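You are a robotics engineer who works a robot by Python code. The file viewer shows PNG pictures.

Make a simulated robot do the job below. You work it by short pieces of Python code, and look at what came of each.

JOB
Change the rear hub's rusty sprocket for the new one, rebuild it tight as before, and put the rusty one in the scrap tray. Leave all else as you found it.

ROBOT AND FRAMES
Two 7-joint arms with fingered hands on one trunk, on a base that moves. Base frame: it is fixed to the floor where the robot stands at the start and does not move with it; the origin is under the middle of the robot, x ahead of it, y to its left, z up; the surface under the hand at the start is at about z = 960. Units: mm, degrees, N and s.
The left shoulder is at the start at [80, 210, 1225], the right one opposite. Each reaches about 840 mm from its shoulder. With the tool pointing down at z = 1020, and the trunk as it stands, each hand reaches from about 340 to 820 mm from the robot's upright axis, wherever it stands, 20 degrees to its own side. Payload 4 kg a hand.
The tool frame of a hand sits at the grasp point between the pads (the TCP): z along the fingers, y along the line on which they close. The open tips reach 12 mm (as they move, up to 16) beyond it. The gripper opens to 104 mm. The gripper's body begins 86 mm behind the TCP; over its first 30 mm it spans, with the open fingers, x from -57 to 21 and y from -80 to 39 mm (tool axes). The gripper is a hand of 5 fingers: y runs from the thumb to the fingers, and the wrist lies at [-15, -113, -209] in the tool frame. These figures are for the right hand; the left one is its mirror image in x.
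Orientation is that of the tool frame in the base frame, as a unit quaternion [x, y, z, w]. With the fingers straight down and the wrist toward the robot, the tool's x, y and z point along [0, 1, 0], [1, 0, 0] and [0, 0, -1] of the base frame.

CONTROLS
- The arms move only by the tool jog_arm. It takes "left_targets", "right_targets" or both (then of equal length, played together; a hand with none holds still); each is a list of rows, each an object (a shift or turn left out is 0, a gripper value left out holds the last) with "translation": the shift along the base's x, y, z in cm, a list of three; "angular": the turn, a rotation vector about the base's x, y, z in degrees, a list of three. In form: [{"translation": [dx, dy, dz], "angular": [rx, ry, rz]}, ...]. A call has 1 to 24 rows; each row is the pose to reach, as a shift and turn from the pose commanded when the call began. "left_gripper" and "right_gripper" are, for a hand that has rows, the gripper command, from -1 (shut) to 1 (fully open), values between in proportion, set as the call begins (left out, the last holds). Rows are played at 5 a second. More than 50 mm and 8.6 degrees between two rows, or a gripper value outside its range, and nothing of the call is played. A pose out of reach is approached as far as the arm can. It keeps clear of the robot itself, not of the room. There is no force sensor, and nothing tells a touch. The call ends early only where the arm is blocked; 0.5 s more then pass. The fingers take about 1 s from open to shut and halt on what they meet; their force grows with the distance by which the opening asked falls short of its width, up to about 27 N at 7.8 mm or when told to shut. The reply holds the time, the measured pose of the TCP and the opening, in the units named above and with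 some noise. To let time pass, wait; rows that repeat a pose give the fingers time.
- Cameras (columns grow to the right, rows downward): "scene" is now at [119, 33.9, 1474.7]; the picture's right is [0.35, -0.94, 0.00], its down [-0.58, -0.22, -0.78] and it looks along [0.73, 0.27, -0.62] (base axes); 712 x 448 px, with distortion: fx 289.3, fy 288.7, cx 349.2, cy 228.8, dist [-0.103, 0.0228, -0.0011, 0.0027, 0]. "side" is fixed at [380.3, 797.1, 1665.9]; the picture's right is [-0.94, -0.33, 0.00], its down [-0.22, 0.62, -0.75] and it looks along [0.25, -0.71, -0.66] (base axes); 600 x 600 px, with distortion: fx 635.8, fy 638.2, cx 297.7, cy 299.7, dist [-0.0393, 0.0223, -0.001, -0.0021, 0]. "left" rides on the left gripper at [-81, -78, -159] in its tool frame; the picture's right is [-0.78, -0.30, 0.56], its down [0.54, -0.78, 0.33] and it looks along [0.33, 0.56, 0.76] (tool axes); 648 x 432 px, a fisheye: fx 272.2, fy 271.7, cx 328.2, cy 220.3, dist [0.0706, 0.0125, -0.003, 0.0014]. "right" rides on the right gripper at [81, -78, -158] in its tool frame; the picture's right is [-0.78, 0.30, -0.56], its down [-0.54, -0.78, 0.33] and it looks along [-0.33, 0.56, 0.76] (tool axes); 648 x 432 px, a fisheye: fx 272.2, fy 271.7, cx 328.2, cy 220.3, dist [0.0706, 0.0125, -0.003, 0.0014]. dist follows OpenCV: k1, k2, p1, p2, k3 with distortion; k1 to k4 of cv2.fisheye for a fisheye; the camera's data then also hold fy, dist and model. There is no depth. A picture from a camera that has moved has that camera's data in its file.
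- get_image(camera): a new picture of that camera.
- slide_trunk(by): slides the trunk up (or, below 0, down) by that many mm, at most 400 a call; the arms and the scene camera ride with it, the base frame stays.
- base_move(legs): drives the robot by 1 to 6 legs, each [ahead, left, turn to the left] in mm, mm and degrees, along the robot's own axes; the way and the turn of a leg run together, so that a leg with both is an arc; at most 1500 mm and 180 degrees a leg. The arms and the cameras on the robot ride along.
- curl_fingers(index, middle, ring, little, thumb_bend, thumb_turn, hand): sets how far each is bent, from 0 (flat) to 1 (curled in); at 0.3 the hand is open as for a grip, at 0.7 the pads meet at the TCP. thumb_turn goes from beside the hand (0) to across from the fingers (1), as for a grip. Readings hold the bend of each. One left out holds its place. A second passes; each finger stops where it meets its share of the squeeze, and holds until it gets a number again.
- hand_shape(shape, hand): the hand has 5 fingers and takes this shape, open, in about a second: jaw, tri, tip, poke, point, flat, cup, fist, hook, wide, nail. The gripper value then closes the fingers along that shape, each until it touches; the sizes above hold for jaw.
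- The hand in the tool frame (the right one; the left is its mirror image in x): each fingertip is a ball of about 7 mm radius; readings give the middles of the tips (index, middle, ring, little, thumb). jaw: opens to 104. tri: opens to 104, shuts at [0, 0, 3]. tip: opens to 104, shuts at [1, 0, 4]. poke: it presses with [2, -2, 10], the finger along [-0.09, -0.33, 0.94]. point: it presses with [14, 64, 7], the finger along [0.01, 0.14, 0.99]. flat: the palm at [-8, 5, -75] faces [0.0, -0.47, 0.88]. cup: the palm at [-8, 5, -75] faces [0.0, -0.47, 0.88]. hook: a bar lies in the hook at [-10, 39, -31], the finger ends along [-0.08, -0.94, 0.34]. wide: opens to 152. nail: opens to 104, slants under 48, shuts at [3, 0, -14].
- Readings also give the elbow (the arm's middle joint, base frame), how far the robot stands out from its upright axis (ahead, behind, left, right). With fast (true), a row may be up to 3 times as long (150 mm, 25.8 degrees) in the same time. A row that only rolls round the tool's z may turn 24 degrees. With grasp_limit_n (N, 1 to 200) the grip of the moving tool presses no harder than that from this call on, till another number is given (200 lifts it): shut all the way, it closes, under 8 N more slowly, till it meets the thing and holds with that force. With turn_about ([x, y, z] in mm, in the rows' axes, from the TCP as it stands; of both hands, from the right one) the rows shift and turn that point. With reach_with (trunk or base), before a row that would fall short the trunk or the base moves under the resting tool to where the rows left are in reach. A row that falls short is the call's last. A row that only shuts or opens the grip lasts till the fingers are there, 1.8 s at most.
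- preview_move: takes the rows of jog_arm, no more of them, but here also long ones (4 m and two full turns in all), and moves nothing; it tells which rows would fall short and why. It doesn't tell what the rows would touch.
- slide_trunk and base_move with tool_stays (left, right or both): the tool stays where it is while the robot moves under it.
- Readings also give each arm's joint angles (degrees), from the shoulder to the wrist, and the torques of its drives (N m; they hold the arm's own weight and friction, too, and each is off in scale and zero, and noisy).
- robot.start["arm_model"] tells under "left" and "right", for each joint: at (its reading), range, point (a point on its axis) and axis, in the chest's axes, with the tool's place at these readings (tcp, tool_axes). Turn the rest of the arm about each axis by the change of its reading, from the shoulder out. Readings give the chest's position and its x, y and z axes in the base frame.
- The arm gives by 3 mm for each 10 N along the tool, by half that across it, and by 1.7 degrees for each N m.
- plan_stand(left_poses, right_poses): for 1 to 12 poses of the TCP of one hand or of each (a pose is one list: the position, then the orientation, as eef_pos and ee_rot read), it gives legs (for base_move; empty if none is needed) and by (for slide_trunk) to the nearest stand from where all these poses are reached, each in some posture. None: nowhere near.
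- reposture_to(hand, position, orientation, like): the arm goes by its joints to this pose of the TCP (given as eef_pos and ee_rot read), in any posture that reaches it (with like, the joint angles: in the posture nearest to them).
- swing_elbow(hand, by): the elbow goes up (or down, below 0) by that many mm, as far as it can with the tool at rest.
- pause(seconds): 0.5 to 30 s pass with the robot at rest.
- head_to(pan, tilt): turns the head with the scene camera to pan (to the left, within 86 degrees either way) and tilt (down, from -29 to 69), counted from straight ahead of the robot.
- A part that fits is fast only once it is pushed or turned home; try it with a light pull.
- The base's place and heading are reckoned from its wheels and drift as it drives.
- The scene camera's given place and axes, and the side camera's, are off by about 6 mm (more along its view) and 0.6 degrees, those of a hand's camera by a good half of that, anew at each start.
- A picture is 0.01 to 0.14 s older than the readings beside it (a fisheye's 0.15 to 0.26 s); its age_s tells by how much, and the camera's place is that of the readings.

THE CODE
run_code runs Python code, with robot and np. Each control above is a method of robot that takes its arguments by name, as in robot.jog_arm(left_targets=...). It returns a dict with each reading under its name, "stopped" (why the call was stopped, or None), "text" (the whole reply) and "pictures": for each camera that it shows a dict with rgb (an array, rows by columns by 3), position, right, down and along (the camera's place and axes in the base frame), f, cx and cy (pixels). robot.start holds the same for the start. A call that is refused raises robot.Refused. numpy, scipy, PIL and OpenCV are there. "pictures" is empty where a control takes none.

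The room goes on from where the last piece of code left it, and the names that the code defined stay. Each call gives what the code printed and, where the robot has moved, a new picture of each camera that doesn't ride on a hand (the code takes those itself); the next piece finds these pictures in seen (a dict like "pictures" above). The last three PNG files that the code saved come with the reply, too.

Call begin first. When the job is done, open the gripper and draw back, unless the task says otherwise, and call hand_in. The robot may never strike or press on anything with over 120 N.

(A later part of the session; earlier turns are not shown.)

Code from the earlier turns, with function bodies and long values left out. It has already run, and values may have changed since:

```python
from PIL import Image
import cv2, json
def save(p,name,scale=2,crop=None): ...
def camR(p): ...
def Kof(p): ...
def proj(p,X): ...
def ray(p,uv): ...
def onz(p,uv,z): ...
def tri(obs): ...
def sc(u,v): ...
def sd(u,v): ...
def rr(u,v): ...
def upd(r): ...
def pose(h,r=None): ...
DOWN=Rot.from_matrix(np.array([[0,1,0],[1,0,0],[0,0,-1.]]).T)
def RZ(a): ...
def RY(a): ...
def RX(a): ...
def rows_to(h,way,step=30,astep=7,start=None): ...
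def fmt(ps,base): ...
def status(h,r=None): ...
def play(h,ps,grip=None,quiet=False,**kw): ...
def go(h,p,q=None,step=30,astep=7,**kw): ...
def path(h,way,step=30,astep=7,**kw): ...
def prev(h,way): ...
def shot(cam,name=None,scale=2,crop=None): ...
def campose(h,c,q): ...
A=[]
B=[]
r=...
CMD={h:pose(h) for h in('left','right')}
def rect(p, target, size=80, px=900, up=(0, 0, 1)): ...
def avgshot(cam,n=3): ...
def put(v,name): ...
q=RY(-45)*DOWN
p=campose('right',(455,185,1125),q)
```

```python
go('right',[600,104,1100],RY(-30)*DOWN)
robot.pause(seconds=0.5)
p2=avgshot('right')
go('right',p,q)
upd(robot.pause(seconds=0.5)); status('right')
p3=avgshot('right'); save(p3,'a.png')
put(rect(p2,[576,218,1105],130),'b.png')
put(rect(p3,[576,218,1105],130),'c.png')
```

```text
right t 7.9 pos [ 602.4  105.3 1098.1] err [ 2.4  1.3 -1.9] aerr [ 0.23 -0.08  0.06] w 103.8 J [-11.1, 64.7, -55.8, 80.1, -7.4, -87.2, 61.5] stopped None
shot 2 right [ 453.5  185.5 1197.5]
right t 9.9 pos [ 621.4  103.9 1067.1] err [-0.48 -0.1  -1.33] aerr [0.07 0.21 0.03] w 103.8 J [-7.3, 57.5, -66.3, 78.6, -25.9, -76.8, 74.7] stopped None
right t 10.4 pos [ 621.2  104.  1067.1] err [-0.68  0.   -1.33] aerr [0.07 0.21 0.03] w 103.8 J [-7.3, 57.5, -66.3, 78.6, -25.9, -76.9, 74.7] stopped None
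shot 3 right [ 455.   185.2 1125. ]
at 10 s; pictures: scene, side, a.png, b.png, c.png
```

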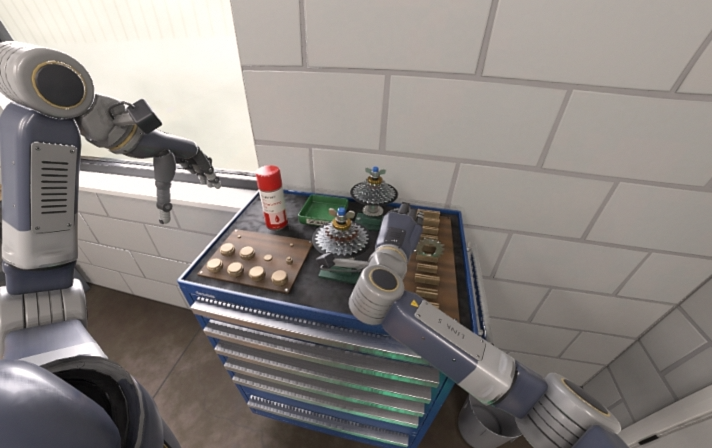

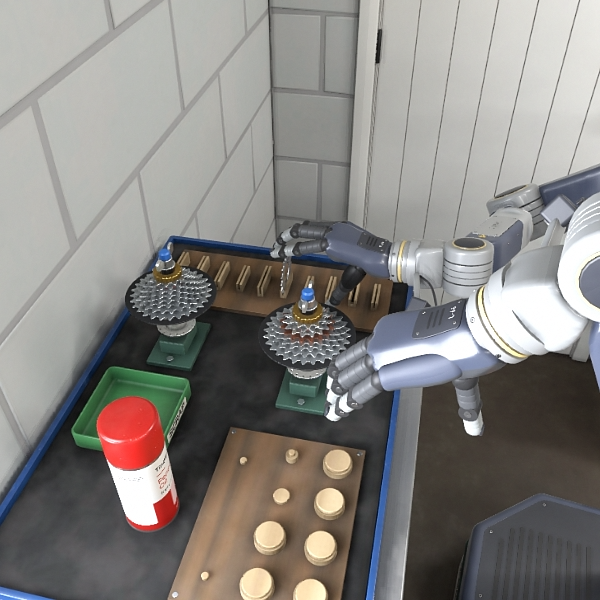

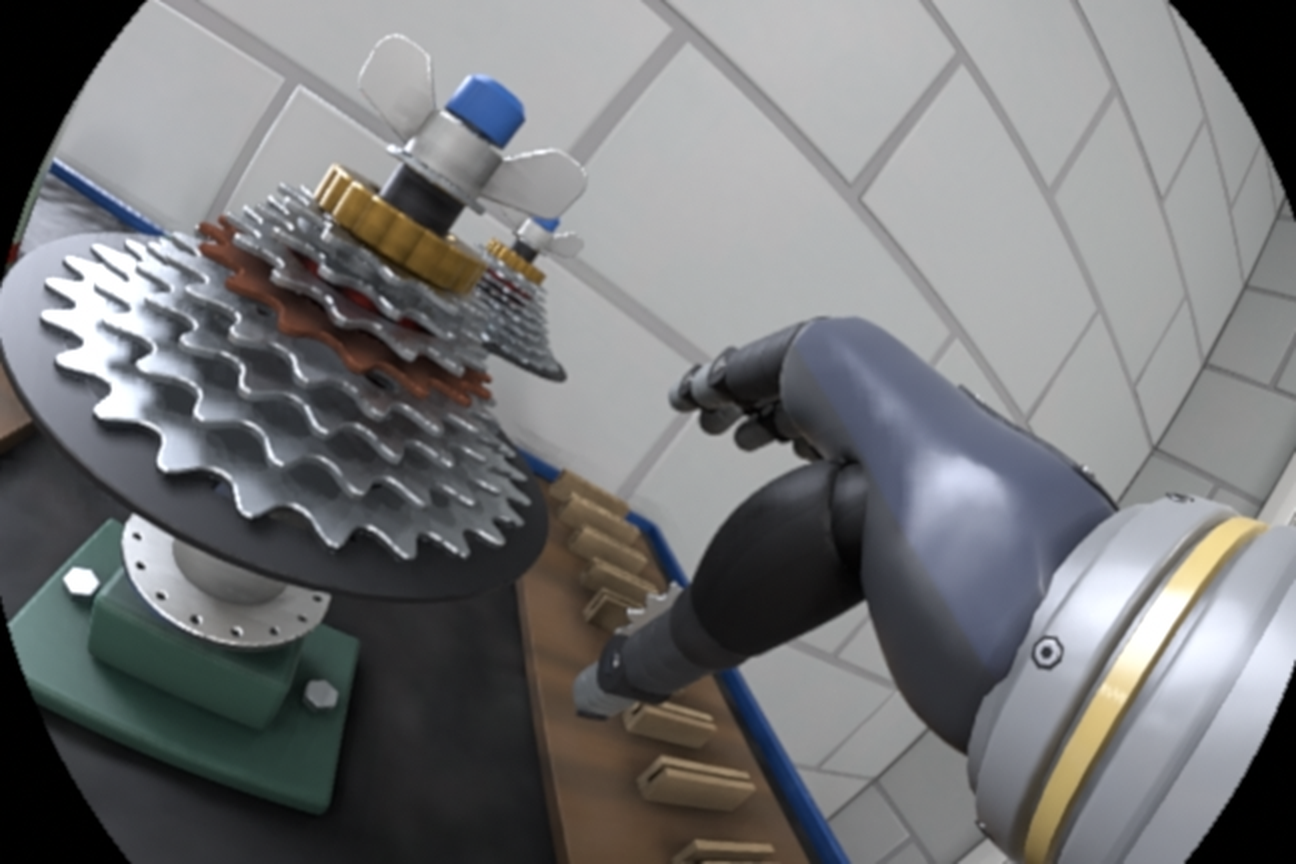

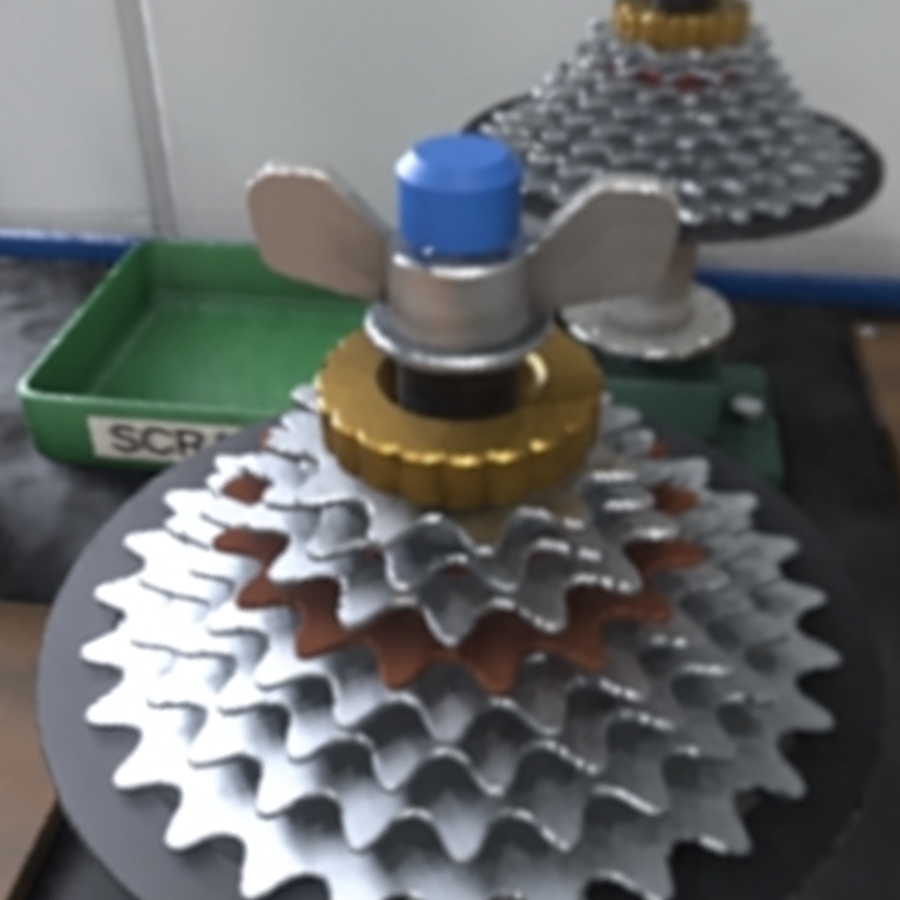

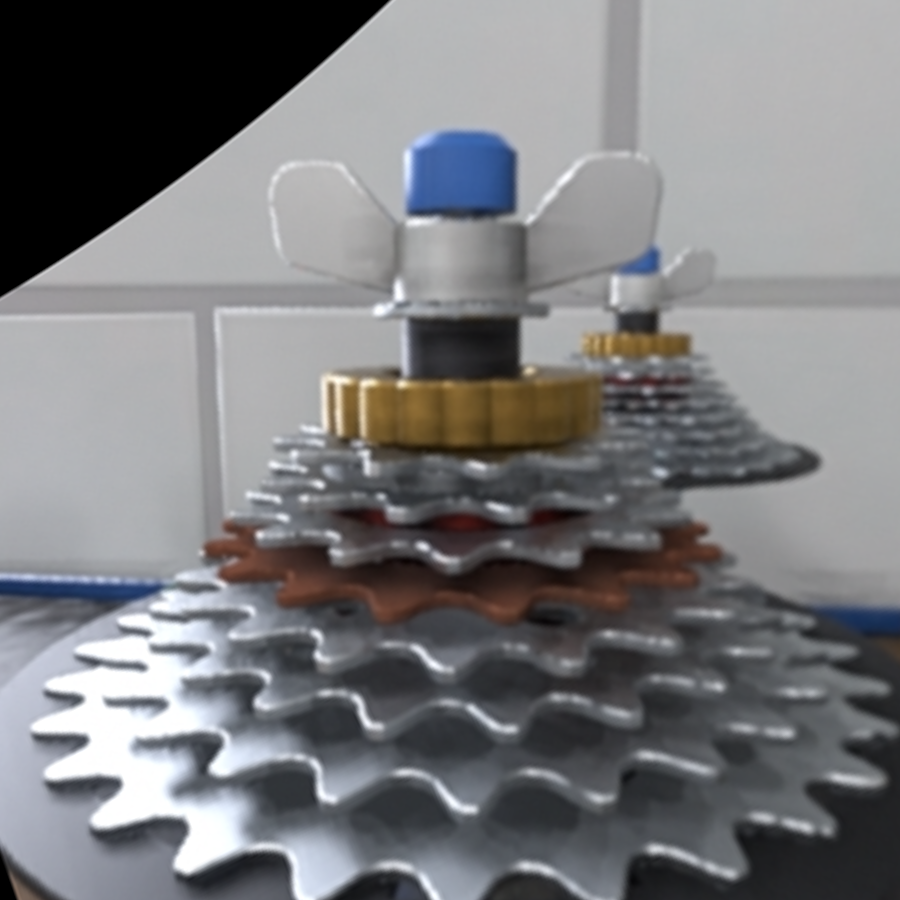

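```python
q=RY(-60)*DOWN
p=campose('right',(462,190,1098),q); print(p)
go('right',p,q); upd(robot.pause(seconds=0.5))
p4=avgshot('right')
put(rect(p4,[576,217,1100],90),'a.png')
go('right',p+[0,0,-10],q); upd(robot.pause(seconds=0.5))
p5=avgshot('right')
put(rect(p5,[576,217,1090],90),'b.png')
put(rect(p5,[784,205,1095],130),'c.png')
```

```text
[ 637.83  109.   1086.55]
right t 11.4 pos [ 639.3  109.3 1085.7] err [ 1.47  0.3  -0.85] aerr [0.14 0.13 0.08] w 103.8 J [-7.3, 56.4, -71.7, 73.2, -43.1, -72.7, 87.0] stopped None
shot 4 right [ 460.2  190.1 1095.9]
right t 12.5 pos [ 637.9  108.2 1075.5] err [ 0.07 -0.8  -1.05] aerr [ 0.29  0.2  -0.02] w 103.8 J [-7.3, 55.5, -72.1, 72.6, -44.1, -72.6, 88.1] stopped None
shot 5 right [ 461.2  190.7 1088.9]
at 13 s; pictures: scene, side, a.png, b.png, c.png
```

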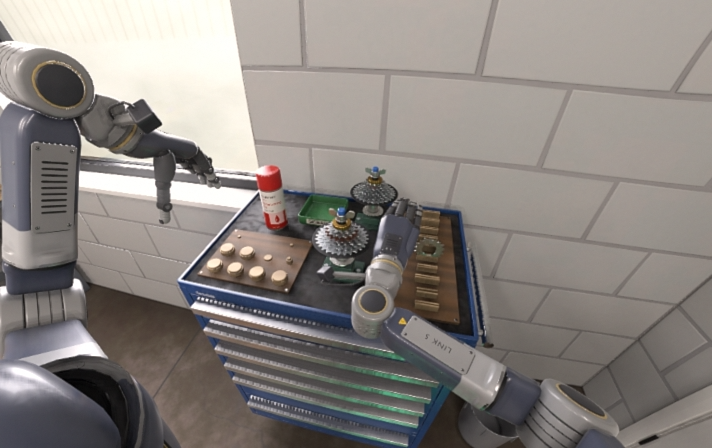

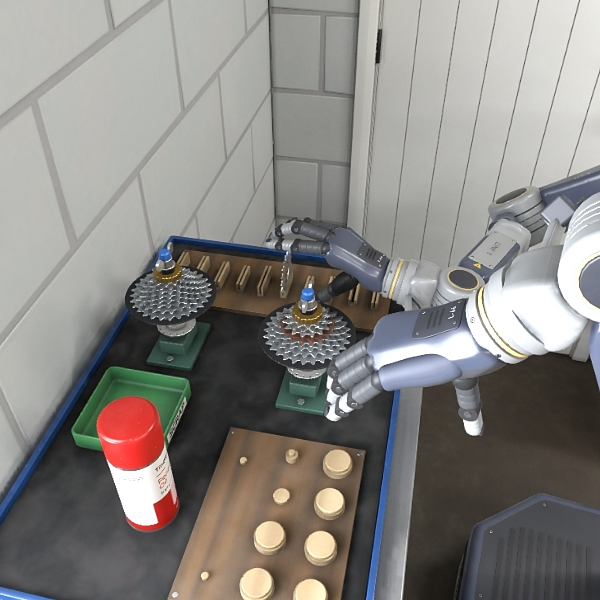

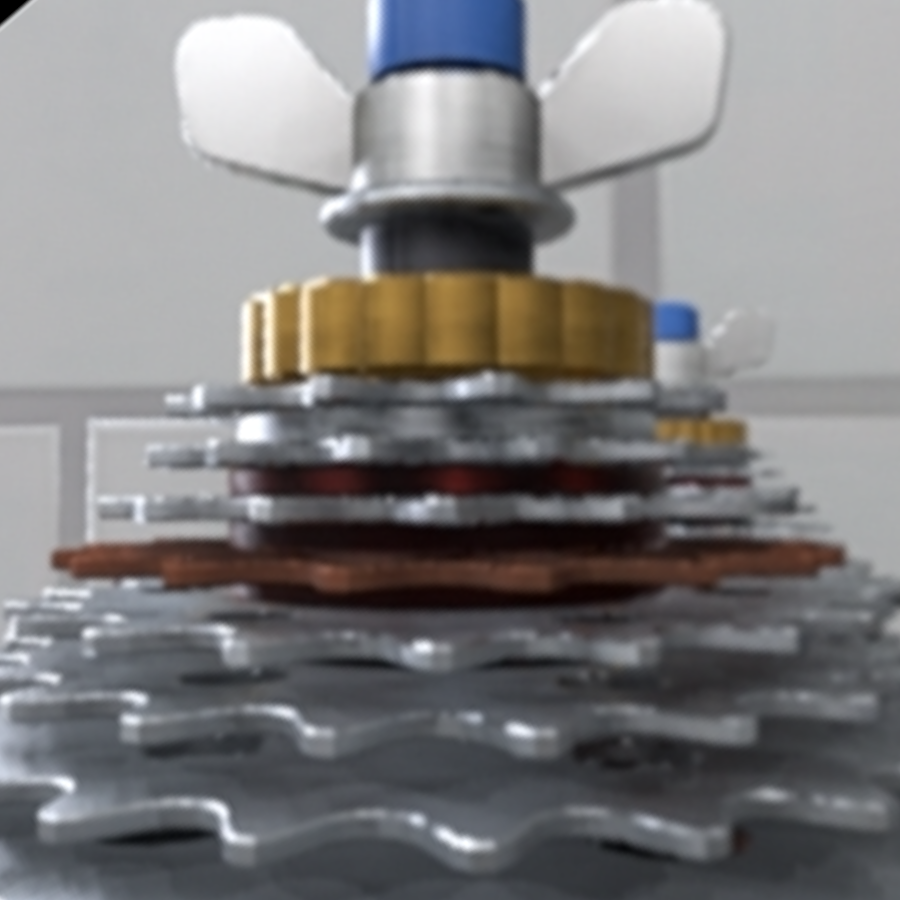

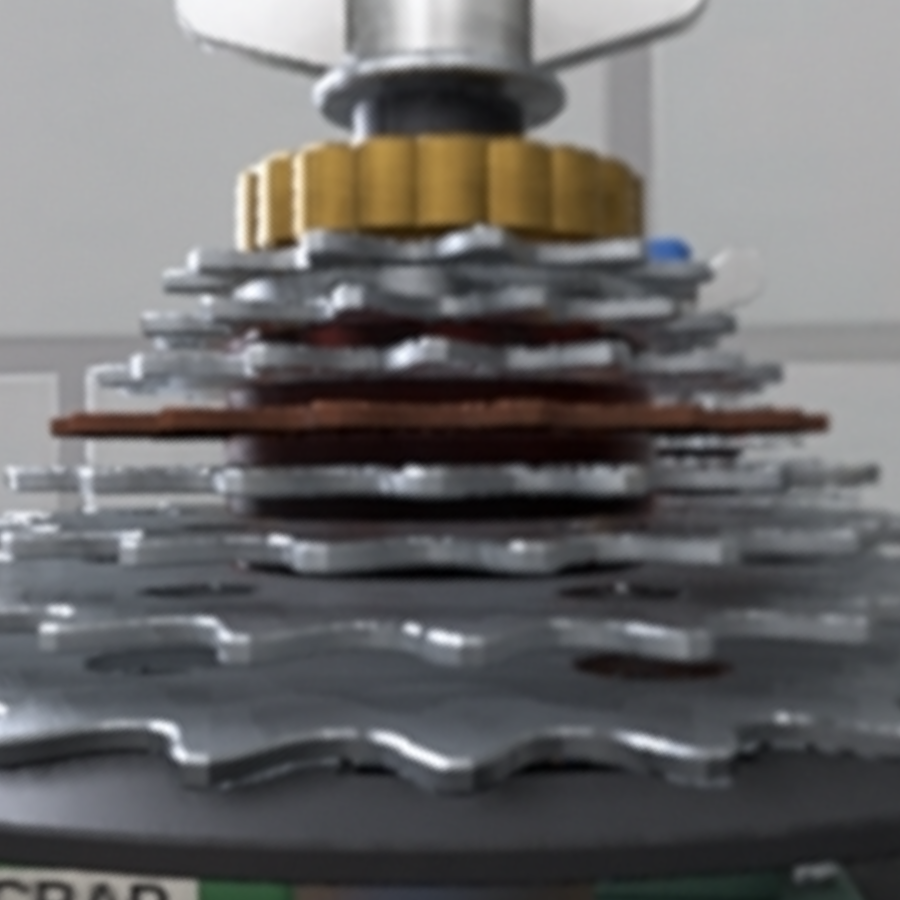

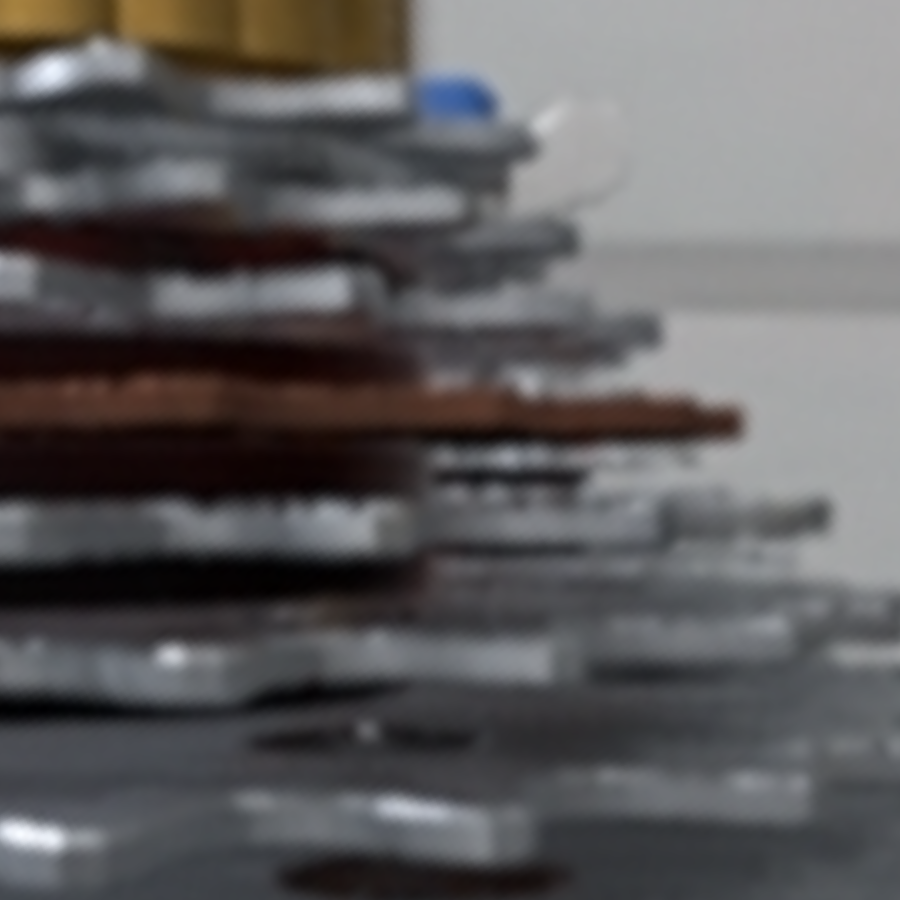

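```python
q=RY(-60)*DOWN
path('right',[([630,100,1130],q),([700,-50,1130],q)],quiet=True)
p=campose('right',(565,20,1075),q); print(p)
go('right',p,q); upd(robot.pause(seconds=0.5))
p6=avgshot('right'); save(p6,'a.png')
put(rect(p6,[677,31,1007],100),'b.png')
```

```text
[ 740.83  -61.   1063.55]
right t 16.2 pos [ 742.9  -62.4 1060.4] err [ 2.07 -1.4  -3.15] aerr [ 0.15  0.2  -0.1 ] w 103.8 J [18.1, 54.4, -72.2, 69.8, -47.1, -45.4, 94.4] stopped None
shot 6 right [ 565.4   18.4 1073.6]
at 17 s; pictures: scene, side, a.png, b.png
```

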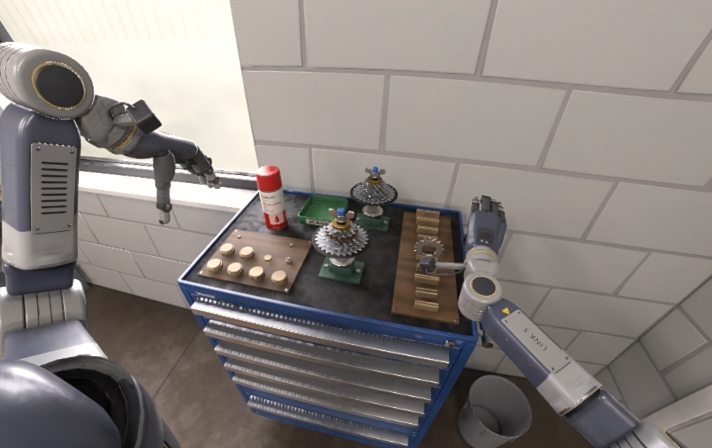

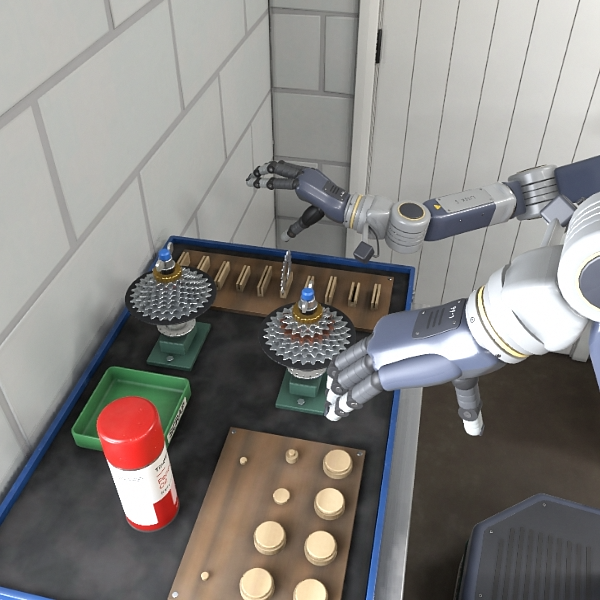

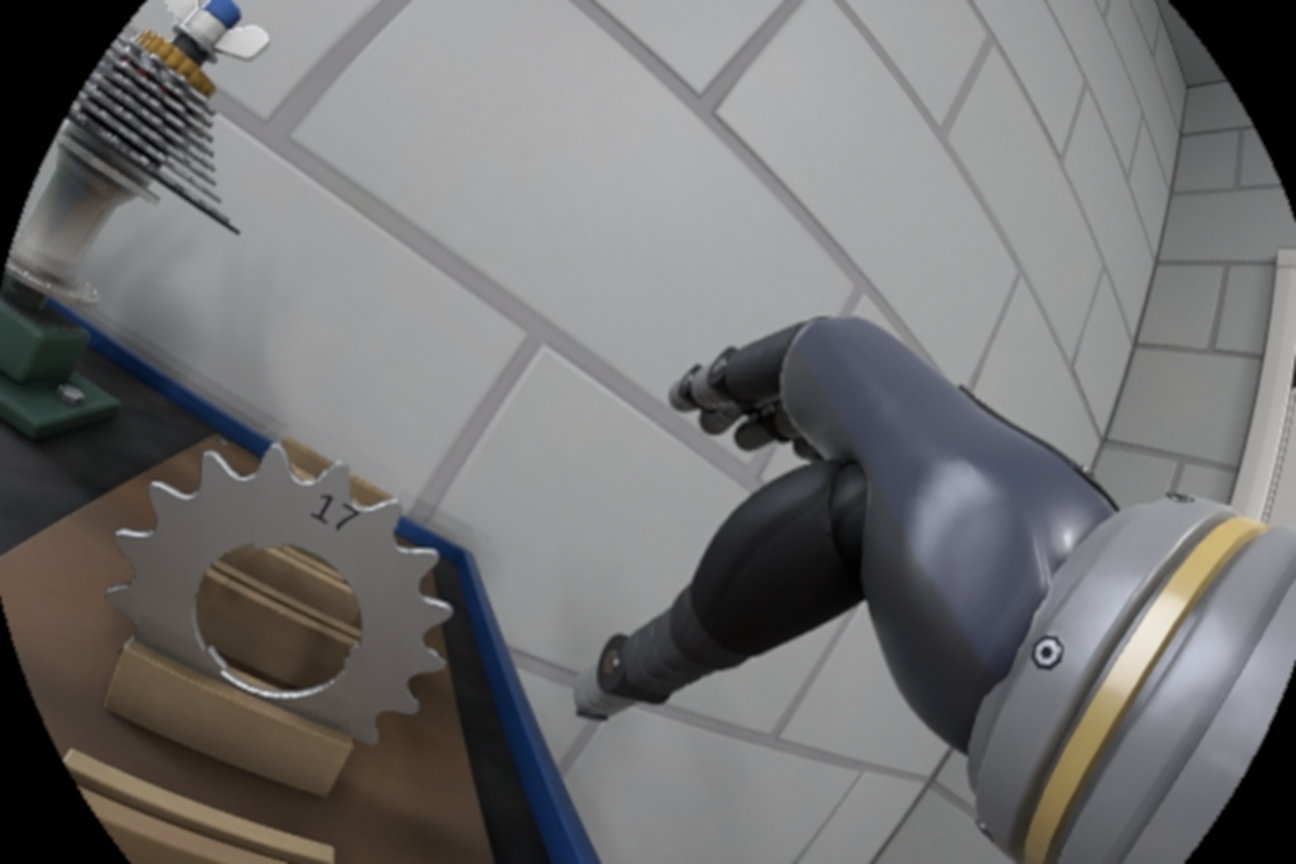

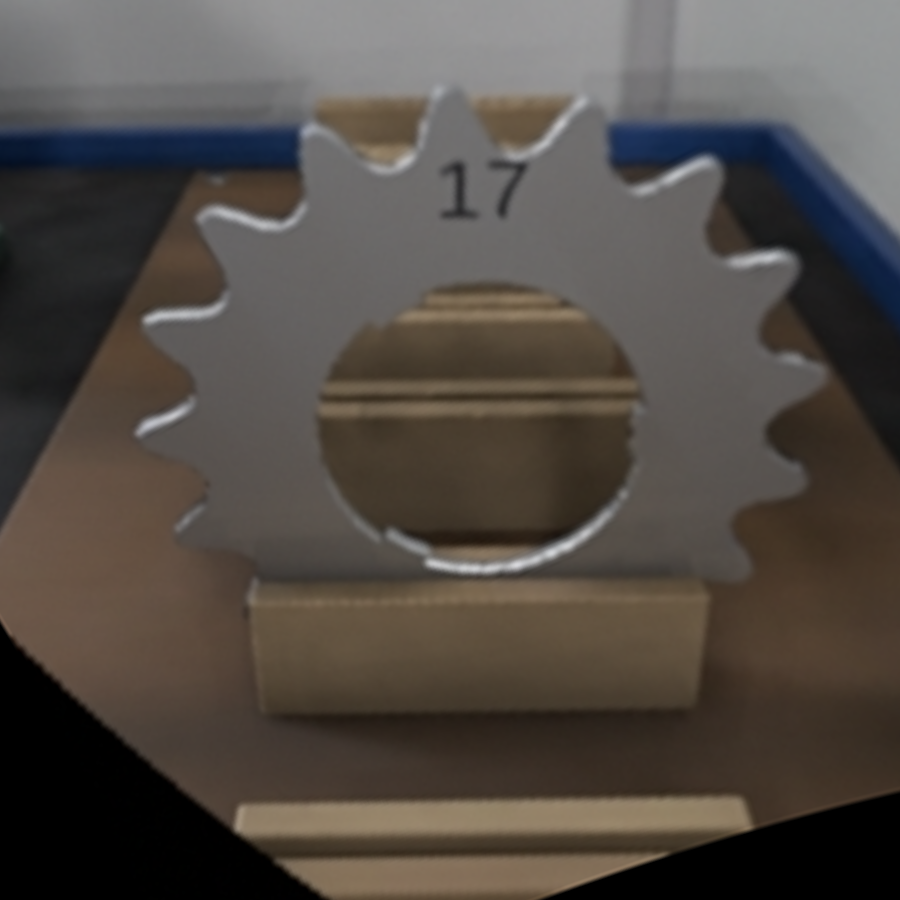

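```python
path('right',[([700,-60,1140],RY(-60)*DOWN),([600,-60,1170],RY(-30)*DOWN)])
for sgn in(1,-1):
    prev('left',[([576,218,1220],DOWN),([576,218,1135],DOWN)]+[([576,218,1135],RZ(sgn*a)*DOWN) for a in range(15,181,15)])
```

```text
right t 18.8 pos [ 602.6  -61.8 1168.2] err [ 2.6 -1.8 -1.8] aerr [ 0.41 -0.1   0.03] w 103.8 J [19.1, 71.9, -57.8, 101.3, 14.1, -89.1, 52.7] stopped None
left hand would fall short: row 9, 10, 11, 12, 13, 14 (row 9: the arm would meet the robot's body; short by 0.0 mm and 7.0 degrees; no clear posture reaches the last pose from here; it does with the base 100.0 mm ahead and 0.0 to the left and the trunk moved by 150.0; it does with the tool turned by [0.0, -30.0, 0.0] degrees about the base axes; with reach_with the robot looks for a place from which the rows are in reach)
left fingertips at the last pose, as now bent (base frame): [[518.0, 224.0, 1133.0], [517.0, 207.0, 1132.0], [516.0, 190.0, 1136.0], [519.0, 175.0, 1155.0], [635.0, 218.0, 1134.0]]
left hand would fall short: row 11, 12, 13, 14 (row 11: joint 5, 6 at its end (1 is at the shoulder); short by 1.0 mm and 15.0 degrees; no clear posture reaches the last pose from here; it does with the base 100.0 mm ahead and 0.0 to the left and the trunk moved by 150.0; it does with the tool turned by [0.0, -30.0, 0.0] degrees about the base axes; with reach_with the robot looks for a place from which the rows are in reach)
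left fingertips at the last pose, as now bent (base frame): [[518.0, 224.0, 1133.0], [517.0, 207.0, 1132.0], [516.0, 190.0, 1136.0], [519.0, 175.0, 1155.0], [635.0, 218.0, 1134.0]]
at 19 s; pictures: scene, side
```

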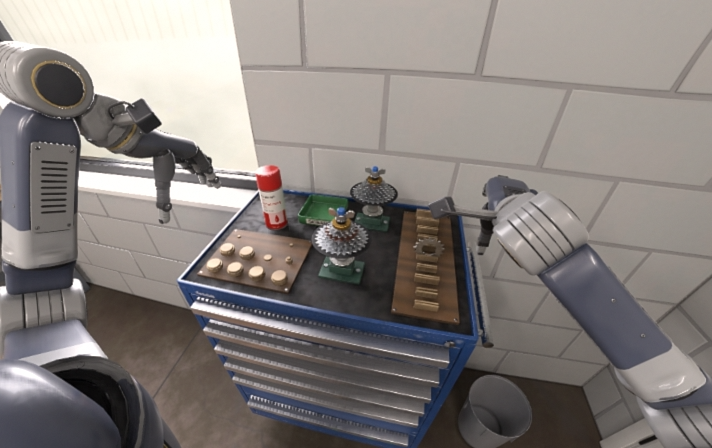

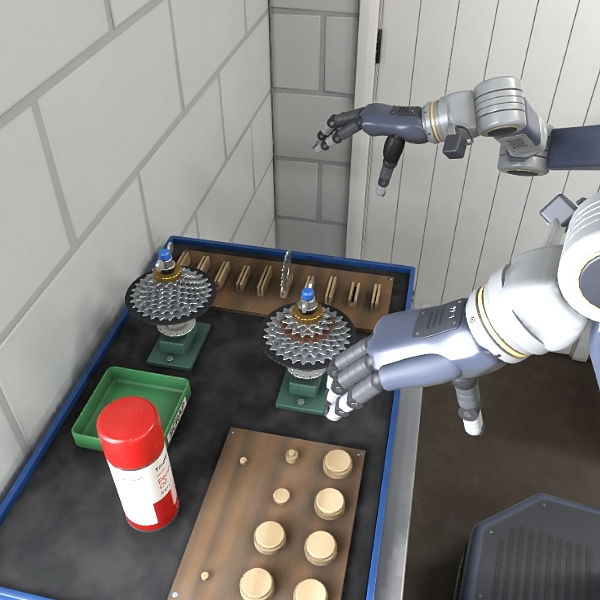

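```python
ERR={'left':[],'right':[]}
def settle(h,s=0.5):
    r=upd(robot.pause(seconds=s)); p,q=pose(h); ERR[h].append(np.r_[p-CMD[h][0],np.degrees((q*CMD[h][1].inv()).as_rotvec())]); return r
CMD['left']=pose('left')
SL=[]
for pos,yaw in [((576,218,1220),0),((576,218,1180),0),((576,218,1180),40),((576,218,1180),75),((576,218,1180),-40),((576,218,1180),-75),((576,218,1180),-105),((540,380,1180),-50),((520,420,1080),0),((520,480,1060),20)]:
    go('left',pos,RZ(yaw)*DOWN); settle('left'); SL.append(avgshot('left',2))
print(np.array(ERR['left']))
def grid(ims,name,cols=2,scale=1):
    ims=[i['rgb'] if isinstance(i,dict) else i for i in ims]
    h=max(i.shape[0] for i in ims); w=max(i.shape[1] for i in ims); rows=-(-len(ims)//cols)
    G=np.zeros((rows*h,cols*w,3),np.uint8)
    for k,i in enumerate(ims): G[k//cols*h:k//cols*h+i.shape[0],k%cols*w:k%cols*w+i.shape[1]]=i
    if scale!=1: G=cv2.resize(G,None,fx=scale,fy=scale,interpolation=cv2.INTER_CUBIC)
    Image.fromarray(G).save(name)
grid(SL[:6],'a.png'); grid(SL[6:],'b.png')
```

```text
left t 21.8 pos [ 575.8  220.4 1217.5] err [-0.2  2.4 -2.5] aerr [ 0.08 -0.08  0.  ] w 103.5 J [41.8, 99.1, -57.0, 81.3, 70.3, -94.5, 35.2] stopped None
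shot 7 left [ 495.8  138.7 1376.7]
left t 23.1 pos [ 576.   217.6 1177.4] err [ 0.  -0.4 -2.6] aerr [ 0.08 -0.08  0.08] w 103.5 J [43.0, 93.9, -59.4, 86.0, 66.9, -92.1, 37.1] stopped None
shot 8 left [ 496.2  136.  1336.6]
left t 25.3 pos [ 575.6  216.8 1179.3] err [-0.4 -1.2 -0.7] aerr [ 0.06 -0.15  0.05] w 103.5 J [34.2, 105.3, -73.1, 80.9, 64.4, -105.2, 79.3] stopped None
shot 9 left [ 566.1  105.6 1338.6]
left t 27.2 pos [ 574.8  216.9 1180.2] err [-1.2 -1.1  0.2] aerr [ 0.13  0.1  -7.84] w 103.5 J [24.6, 110.1, -82.5, 68.6, 68.8, -115.7, 101.3] stopped None
shot 10 left [ 618.7  113.2 1337.9]
left t 31.6 pos [ 575.1  216.8 1179.6] err [-0.9 -1.2 -0.4] aerr [ 0.    0.   -7.91] w 103.5 J [43.6, 90.8, -54.8, 70.8, 92.0, -88.6, -20.1] stopped None
shot 11 left [ 461.4  220.7 1338.6]
left t 33.6 pos [ 574.8  216.4 1179.8] err [-1.2 -1.6 -0.2] aerr [-0.48  0.17 -8.12] w 103.5 J [33.8, 92.2, -52.0, 48.7, 101.5, -104.1, -59.9] stopped None
shot 12 left [ 485.1  286.8 1338.7]
left t 35.5 pos [ 576.1  217.3 1180.2] err [ 0.1 -0.7  0.2] aerr [-0.13 -0.1  -7.73] w 103.5 J [22.6, 105.6, -87.5, 22.4, 131.9, -115.2, -98.4] stopped None
shot 13 left [ 529.7  321.3 1338.9]
left t 37.7 pos [ 567.3  263.1 1179.6] err [  27.3 -116.9   -0.4] aerr [ -0.3    0.14 -47.8 ] w 103.5 J [36.1, 105.2, -85.2, 35.5, 133.8, -106.1, -86.4] stopped None
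shot 14 left [ 497.1  353.5 1337.8]
left t 40.3 pos [ 543.6  299.2 1095.3] err [  23.6 -120.8   15.3] aerr [ -2.09  -4.09 -47.88] w 98.9 J [66.0, 97.9, -87.7, 77.9, 123.8, -61.1, -41.5] stopped None
shot 15 left [ 425.1  310.7 1248.6]
left t 42.0 pos [ 545.1  363.1 1059.2] err [  25.1 -116.9   -0.8] aerr [ -0.26   0.04 -47.74] w 98.6 J [71.3, 100.3, -95.4, 81.4, 115.3, -51.5, -23.9] stopped None
shot 16 left [ 436.2  327.  1219.2]
[[  -0.1     2.5    -2.6     0.08   -0.08    0.  ]
 [   0.     -0.5    -2.3     0.      0.      0.08]
 [  -0.8    -1.3    -0.2     0.      0.      0.05]
 [  -1.2    -1.4     0.      0.14    0.21   -7.84]
 [  -0.9    -1.2    -0.3     0.      0.     -7.8 ]
 [  -0.8    -1.3    -0.1    -0.37    0.18   -8.  ]
 [  -1.1    -0.3     1.     -0.11    0.01   -7.6 ]
 [  27.4  -116.9    -0.2    -0.26    0.03  -47.8 ]
 [  24.9  -122.9    16.     -2.09   -4.42  -47.88]
 [  23.9  -118.     -0.3    -0.1     0.07  -47.74]]
at 43 s; pictures: scene, side, a.png, b.png
```

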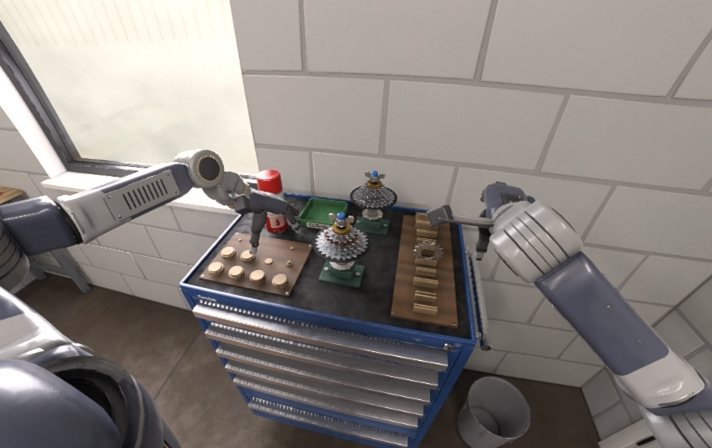

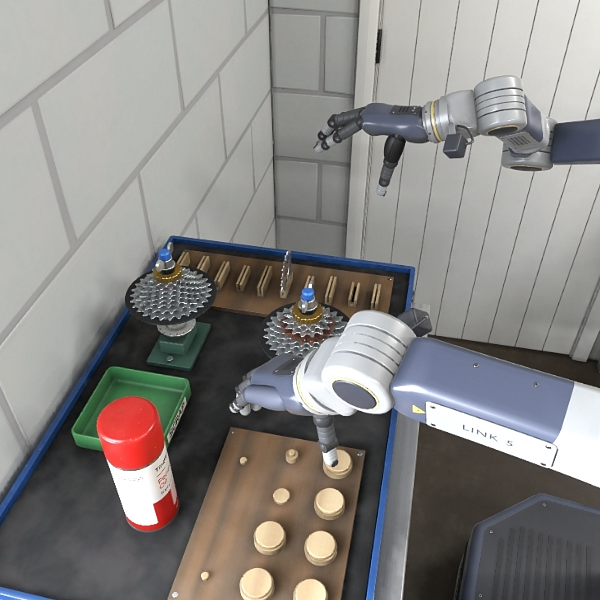

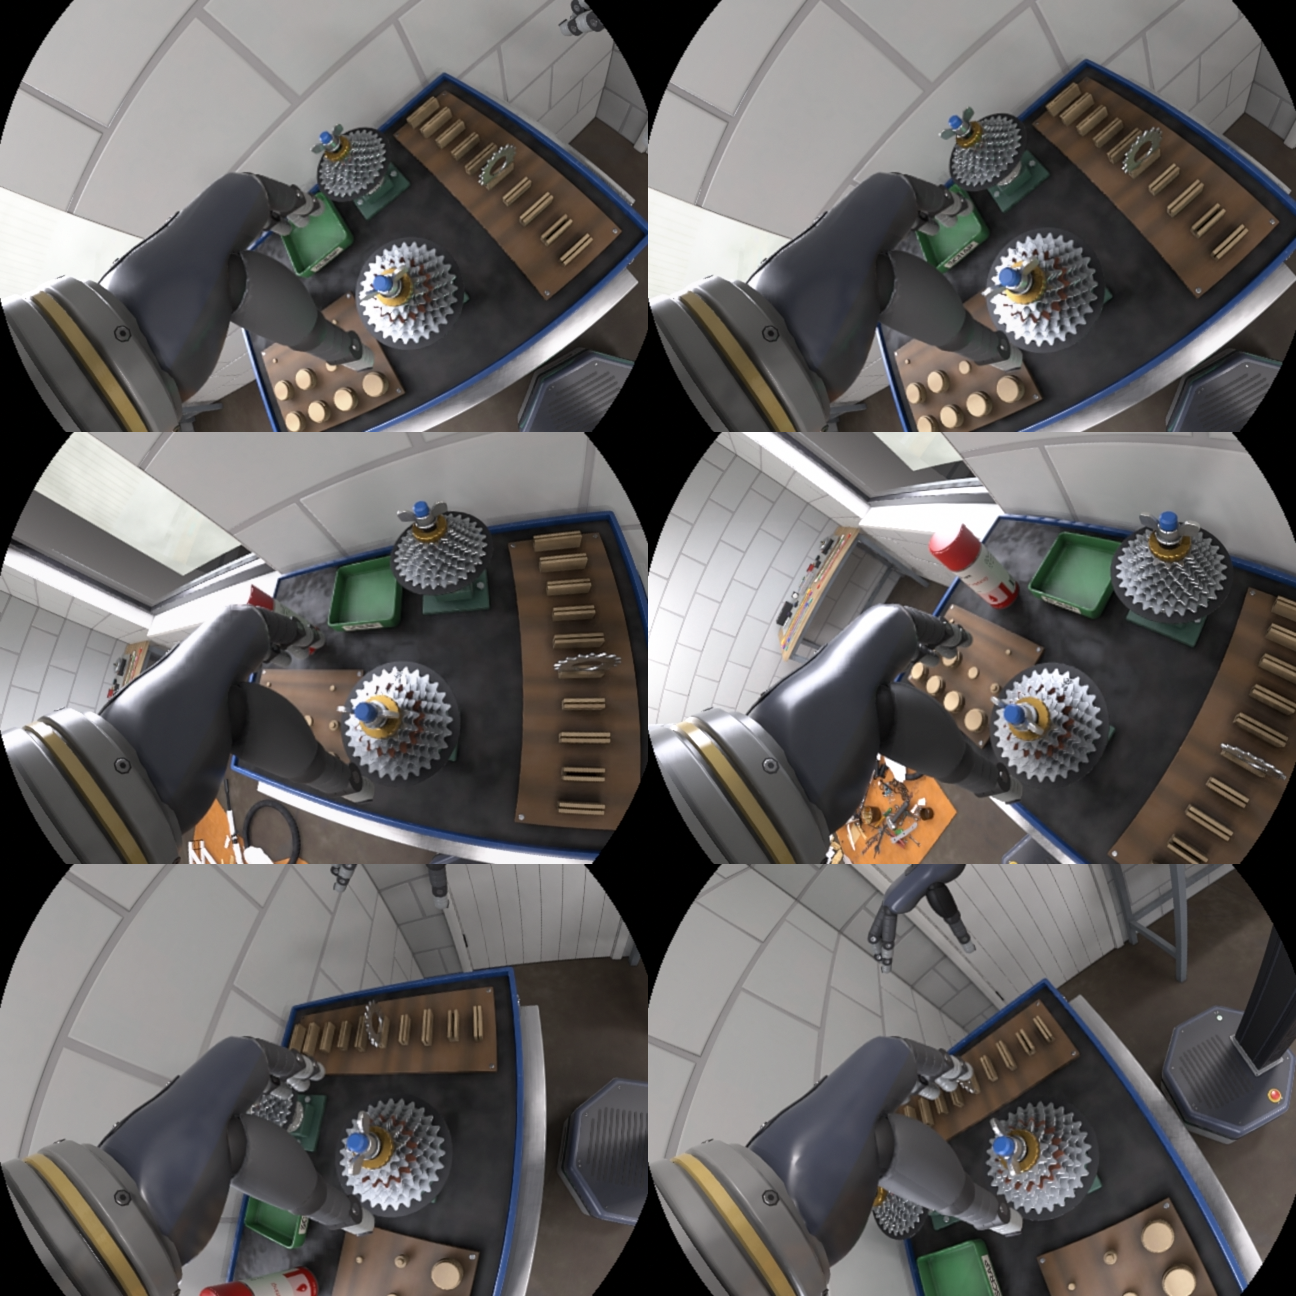

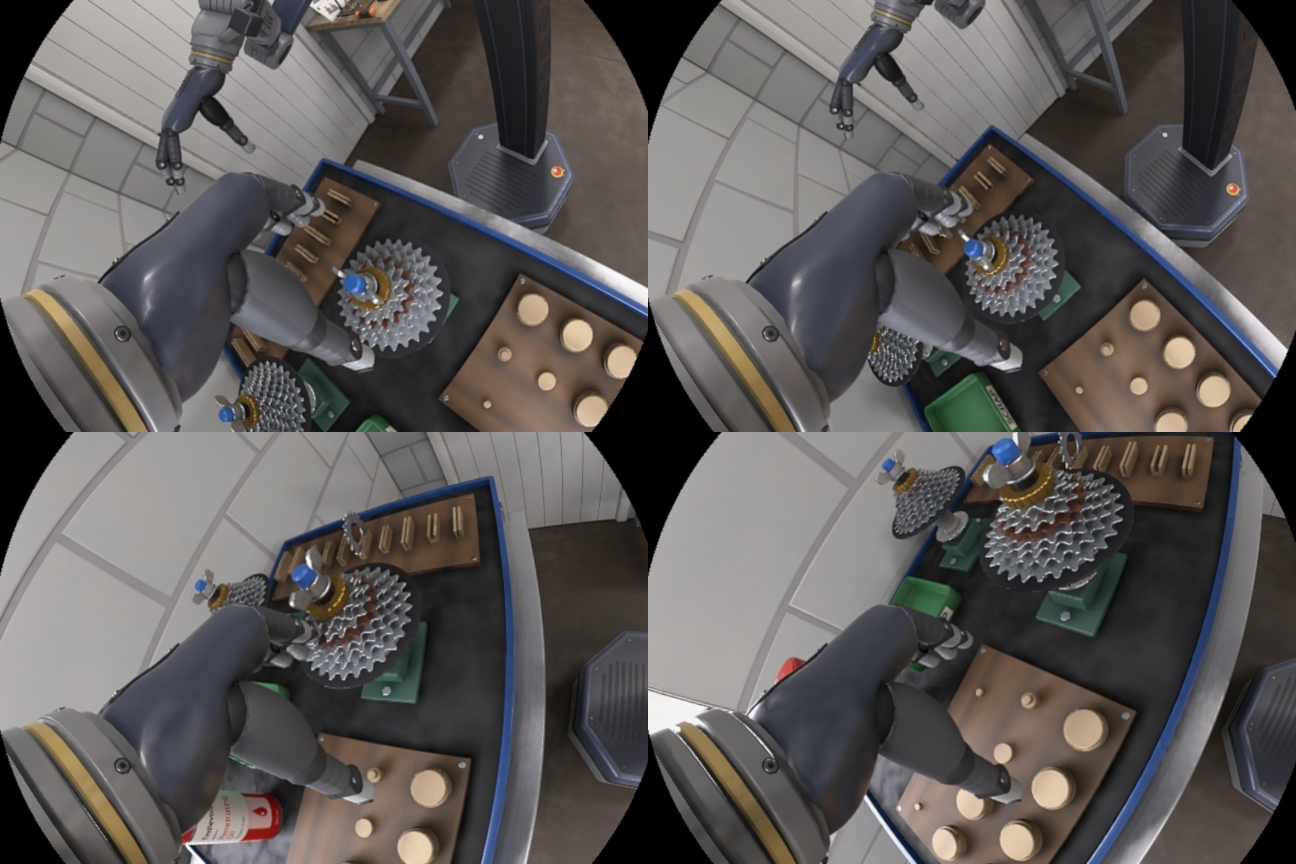

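```python
class Abort(Exception): pass
LOG=[]
def play(h,ps,grip=None,quiet=False,tol=6,atol=1.5,check=True,**kw):
    first=True
    for i in range(0,len(ps),24):
        ch=ps[i:i+24]; a={h+'_targets':fmt(ch,CMD[h])}
        if check:
            t=robot.preview_move(**a)['text']
            if 'every row is in reach' not in t: raise Abort('preview: '+t)
        if grip is not None and first: a[h+'_gripper']=grip
        first=False
        r=upd(robot.jog_arm(**a,**kw)); LOG.append((h,ch[-1],r))
        p,q=pose(h); e=np.linalg.norm(p-ch[-1][0]); ae=np.degrees((q*ch[-1][1].inv()).magnitude())
        head=r['text'].split('t: ')[0] if not r['text'].startswith('t: ') else ''
        extra=[l for l in r['text'].split('\n') if 'short' in l or 'block' in l]
        if r['stopped'] or extra or e>tol or ae>atol:
            print('TROUBLE',r['stopped'],extra,'err',p-ch[-1][0],ae)
            if r['stopped'] or extra: CMD[h]=pose(h)
            else: CMD[h]=ch[-1]
            raise Abort('move off')
        CMD[h]=ch[-1]
    if not quiet: status(h)
    return r
r=settle('left'); print(r['text'])
CMD['left']=pose('left'); ERR['left']=[]
go('left',CMD['left'][0]+[0,30,30]); settle('left')
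a=avgshot('left')
grid([rect(a,[576,218,1100],150,600),rect(SL[-1],[576,218,1100],150,600),rect(SL[-3],[576,218,1100],150,600),rect(SL[-2],[576,218,1100],150,600)],'a.png')
```

```text
t: 43.0
left_eef_pos: [544.0, 361.9, 1060.1]
left_ee_rot: [0.856, 0.517, -0.001, 0.0]
left_width: 98.6
left_shape: jaw
left_bend: [0.3, 0.3, 0.3, 0.3, 0.33, 0.97]
left_fingertips: [[-6.5, 58.0, 2.8], [10.3, 58.9, 3.3], [28.1, 59.6, -0.2], [43.3, 57.4, -18.8], [0.0, -58.8, 1.7]]
left_joint angles: [71.3, 101.5, -96.2, 81.6, 116.8, -50.9, -24.3]
left_joint torques: [0.14, 17.88, 8.12, -0.95, 0.38, 1.01, -0.05]
left_elbow: [156.8, 494.9, 1297.0]
right_eef_pos: [601.9, -60.9, 1167.1]
right_ee_rot: [0.683, 0.683, 0.182, 0.181]
right_width: 103.8
right_shape: jaw
right_bend: [0.3, 0.3, 0.3, 0.3, 0.3, 0.97]
right_fingertips: [[5.0, 57.8, 2.8], [-10.7, 59.2, 3.3], [-28.7, 59.0, 0.5], [-42.9, 56.4, -18.6], [0.2, -58.2, 1.5]]
right_joint angles: [19.9, 71.0, -59.5, 101.7, 13.6, -88.3, 53.7]
right_joint torques: [0.06, 10.93, 3.06, 2.39, -0.78, 0.71, 0.03]
right_elbow: [336.5, -322.8, 1129.6]
trunk travel left (down, up): [-612.0, 228.0]
robot x, y, heading: [-0.6, 0.5, 0.2]
stands out: [664.0, 270.0, 556.0, 393.0]
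chest position: [4.0, 1.9, 1236.5]
chest axes: [[1.0, 0.0, -0.0027], [0.0, 1.0, -0.001], [0.0027, 0.001, 1.0]]
head pan, tilt: [20.6, 38.3]
left t 43.9 pos [ 544.4  391.  1090.7] err [ 0.4 -0.9  0.6] aerr [-0.04 -0.16  0.  ] w 98.6 J [72.5, 102.3, -92.0, 76.3, 119.5, -57.5, -28.9] stopped None
shot 17 left [ 436.5  356.  1248.5]
at 44 s; pictures: scene, side, a.png
```

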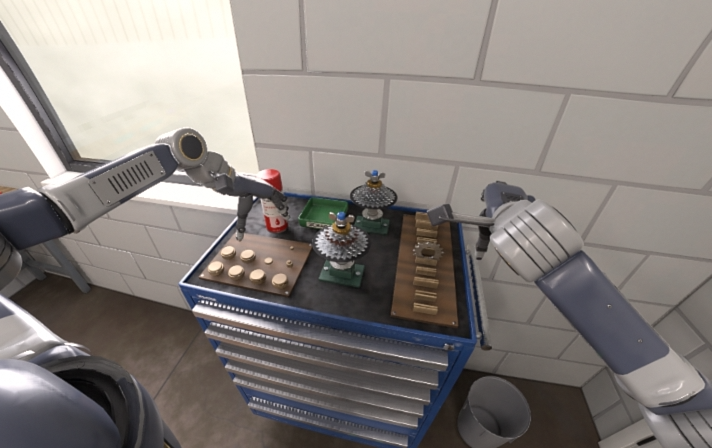

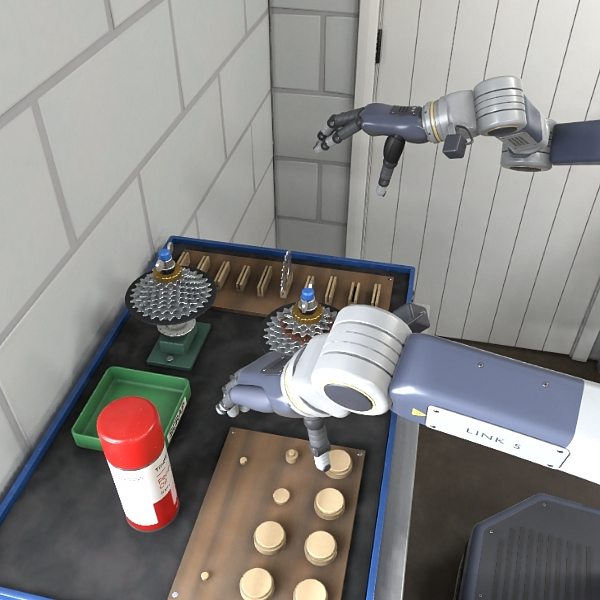

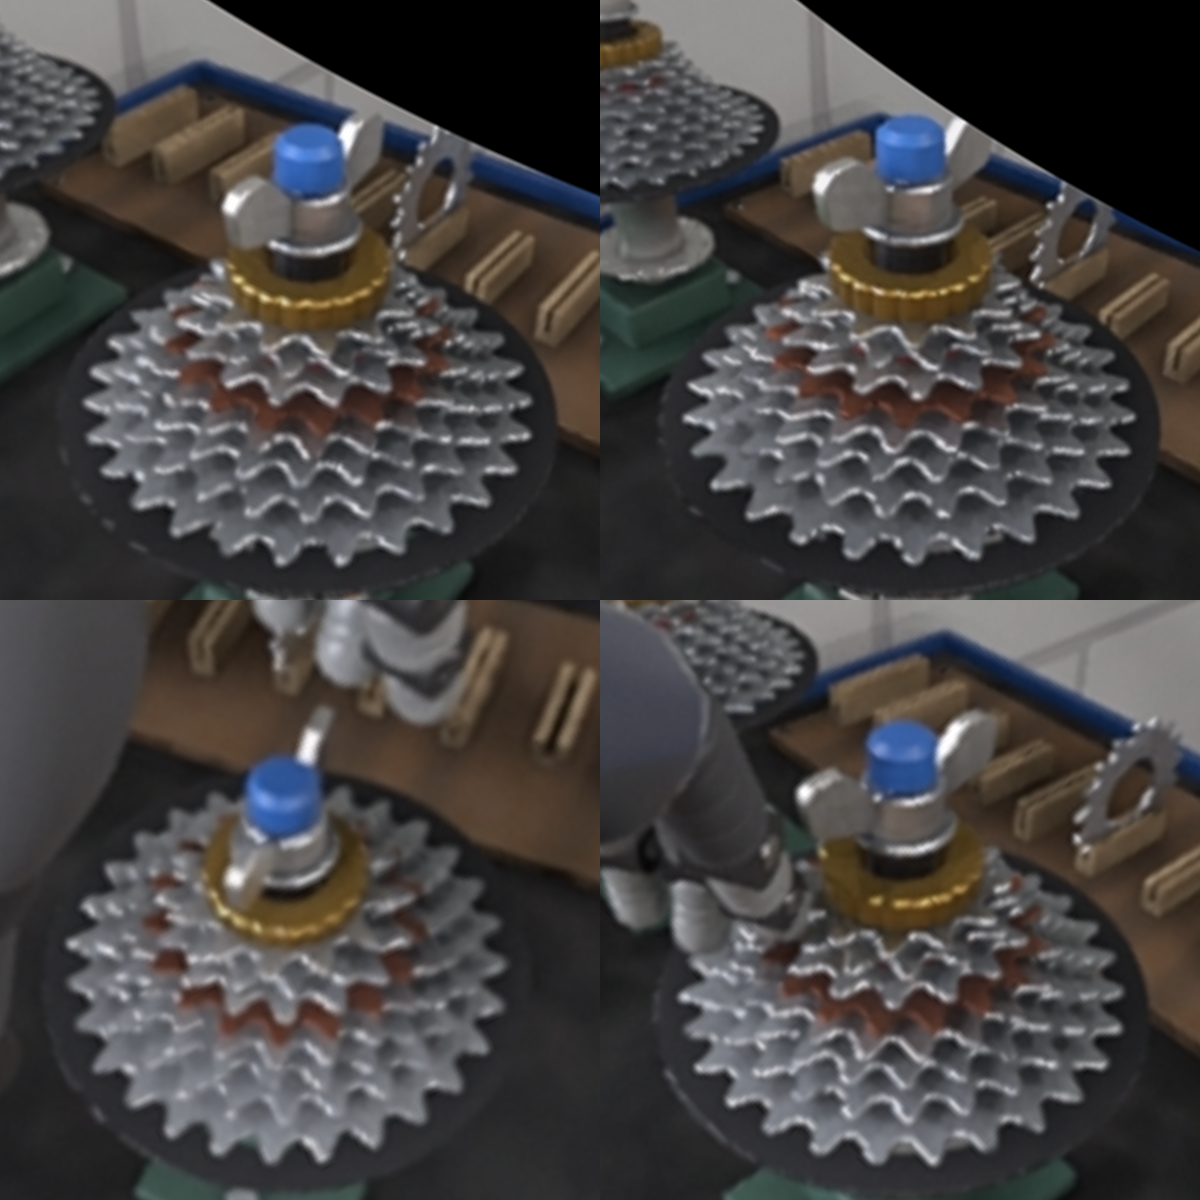

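```python
go('left',[540,400,1100],RZ(-27)*DOWN,grip=1)
for pos,yaw in [((540,420,1080),0),((540,500,1060),0),((530,440,1050),-45)]:
    go('left',pos,RZ(yaw)*DOWN); settle('left'); SL.append(avgshot('left',2))
def top(p,c,z,size=80,px=800):
    g=(np.arange(px)-(px-1)/2)*size/px; U,V=np.meshgrid(g,g)
    X=np.stack([c[0]-V,c[1]-U,np.full_like(U,z)],-1).reshape(-1,3)
    uv=proj(p,X).reshape(px,px,2).astype(np.float32)
    return cv2.remap(p['rgb'],uv[...,0],uv[...,1],cv2.INTER_CUBIC)
save(SL[-3],'a.png');save(SL[-1],'b.png')
grid([top(s,(530,430),985,260,650) for s in (SL[-1],SL[-2],SL[-3],SL[7])],'c.png')
```

```text
left t 45.1 pos [ 542.4  399.3 1097.7] err [ 2.4 -0.7 -2.3] aerr [-0.14 -0.22 -0.07] w 98.6 J [73.5, 102.8, -91.1, 75.9, 119.7, -58.4, -29.1] stopped None
left t 46.5 pos [ 541.6  420.5 1078.3] err [ 1.6  0.5 -1.7] aerr [-0.24 -0.24 -0.08] w 98.6 J [76.3, 101.3, -92.3, 85.6, 94.7, -51.6, 11.2] stopped None
shot 18 left [ 461.1  339.1 1235. ]
left t 48.2 pos [ 541.7  502.5 1059. ] err [ 1.7  2.5 -1. ] aerr [-0.24 -0.24 -0.16] w 98.6 J [77.9, 96.4, -90.8, 72.1, 100.9, -54.0, -7.3] stopped None
shot 19 left [ 462.3  421.7 1216.4]
left t 50.5 pos [ 530.2  440.3 1047.5] err [ 0.2  0.3 -2.5] aerr [ 0.09 -0.21  0.13] w 98.6 J [70.9, 89.0, -81.6, 61.5, 115.7, -75.2, -57.0] stopped None
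shot 20 left [ 416.9  439.1 1205.7]
at 51 s; pictures: scene, side, a.png, b.png, c.png
```

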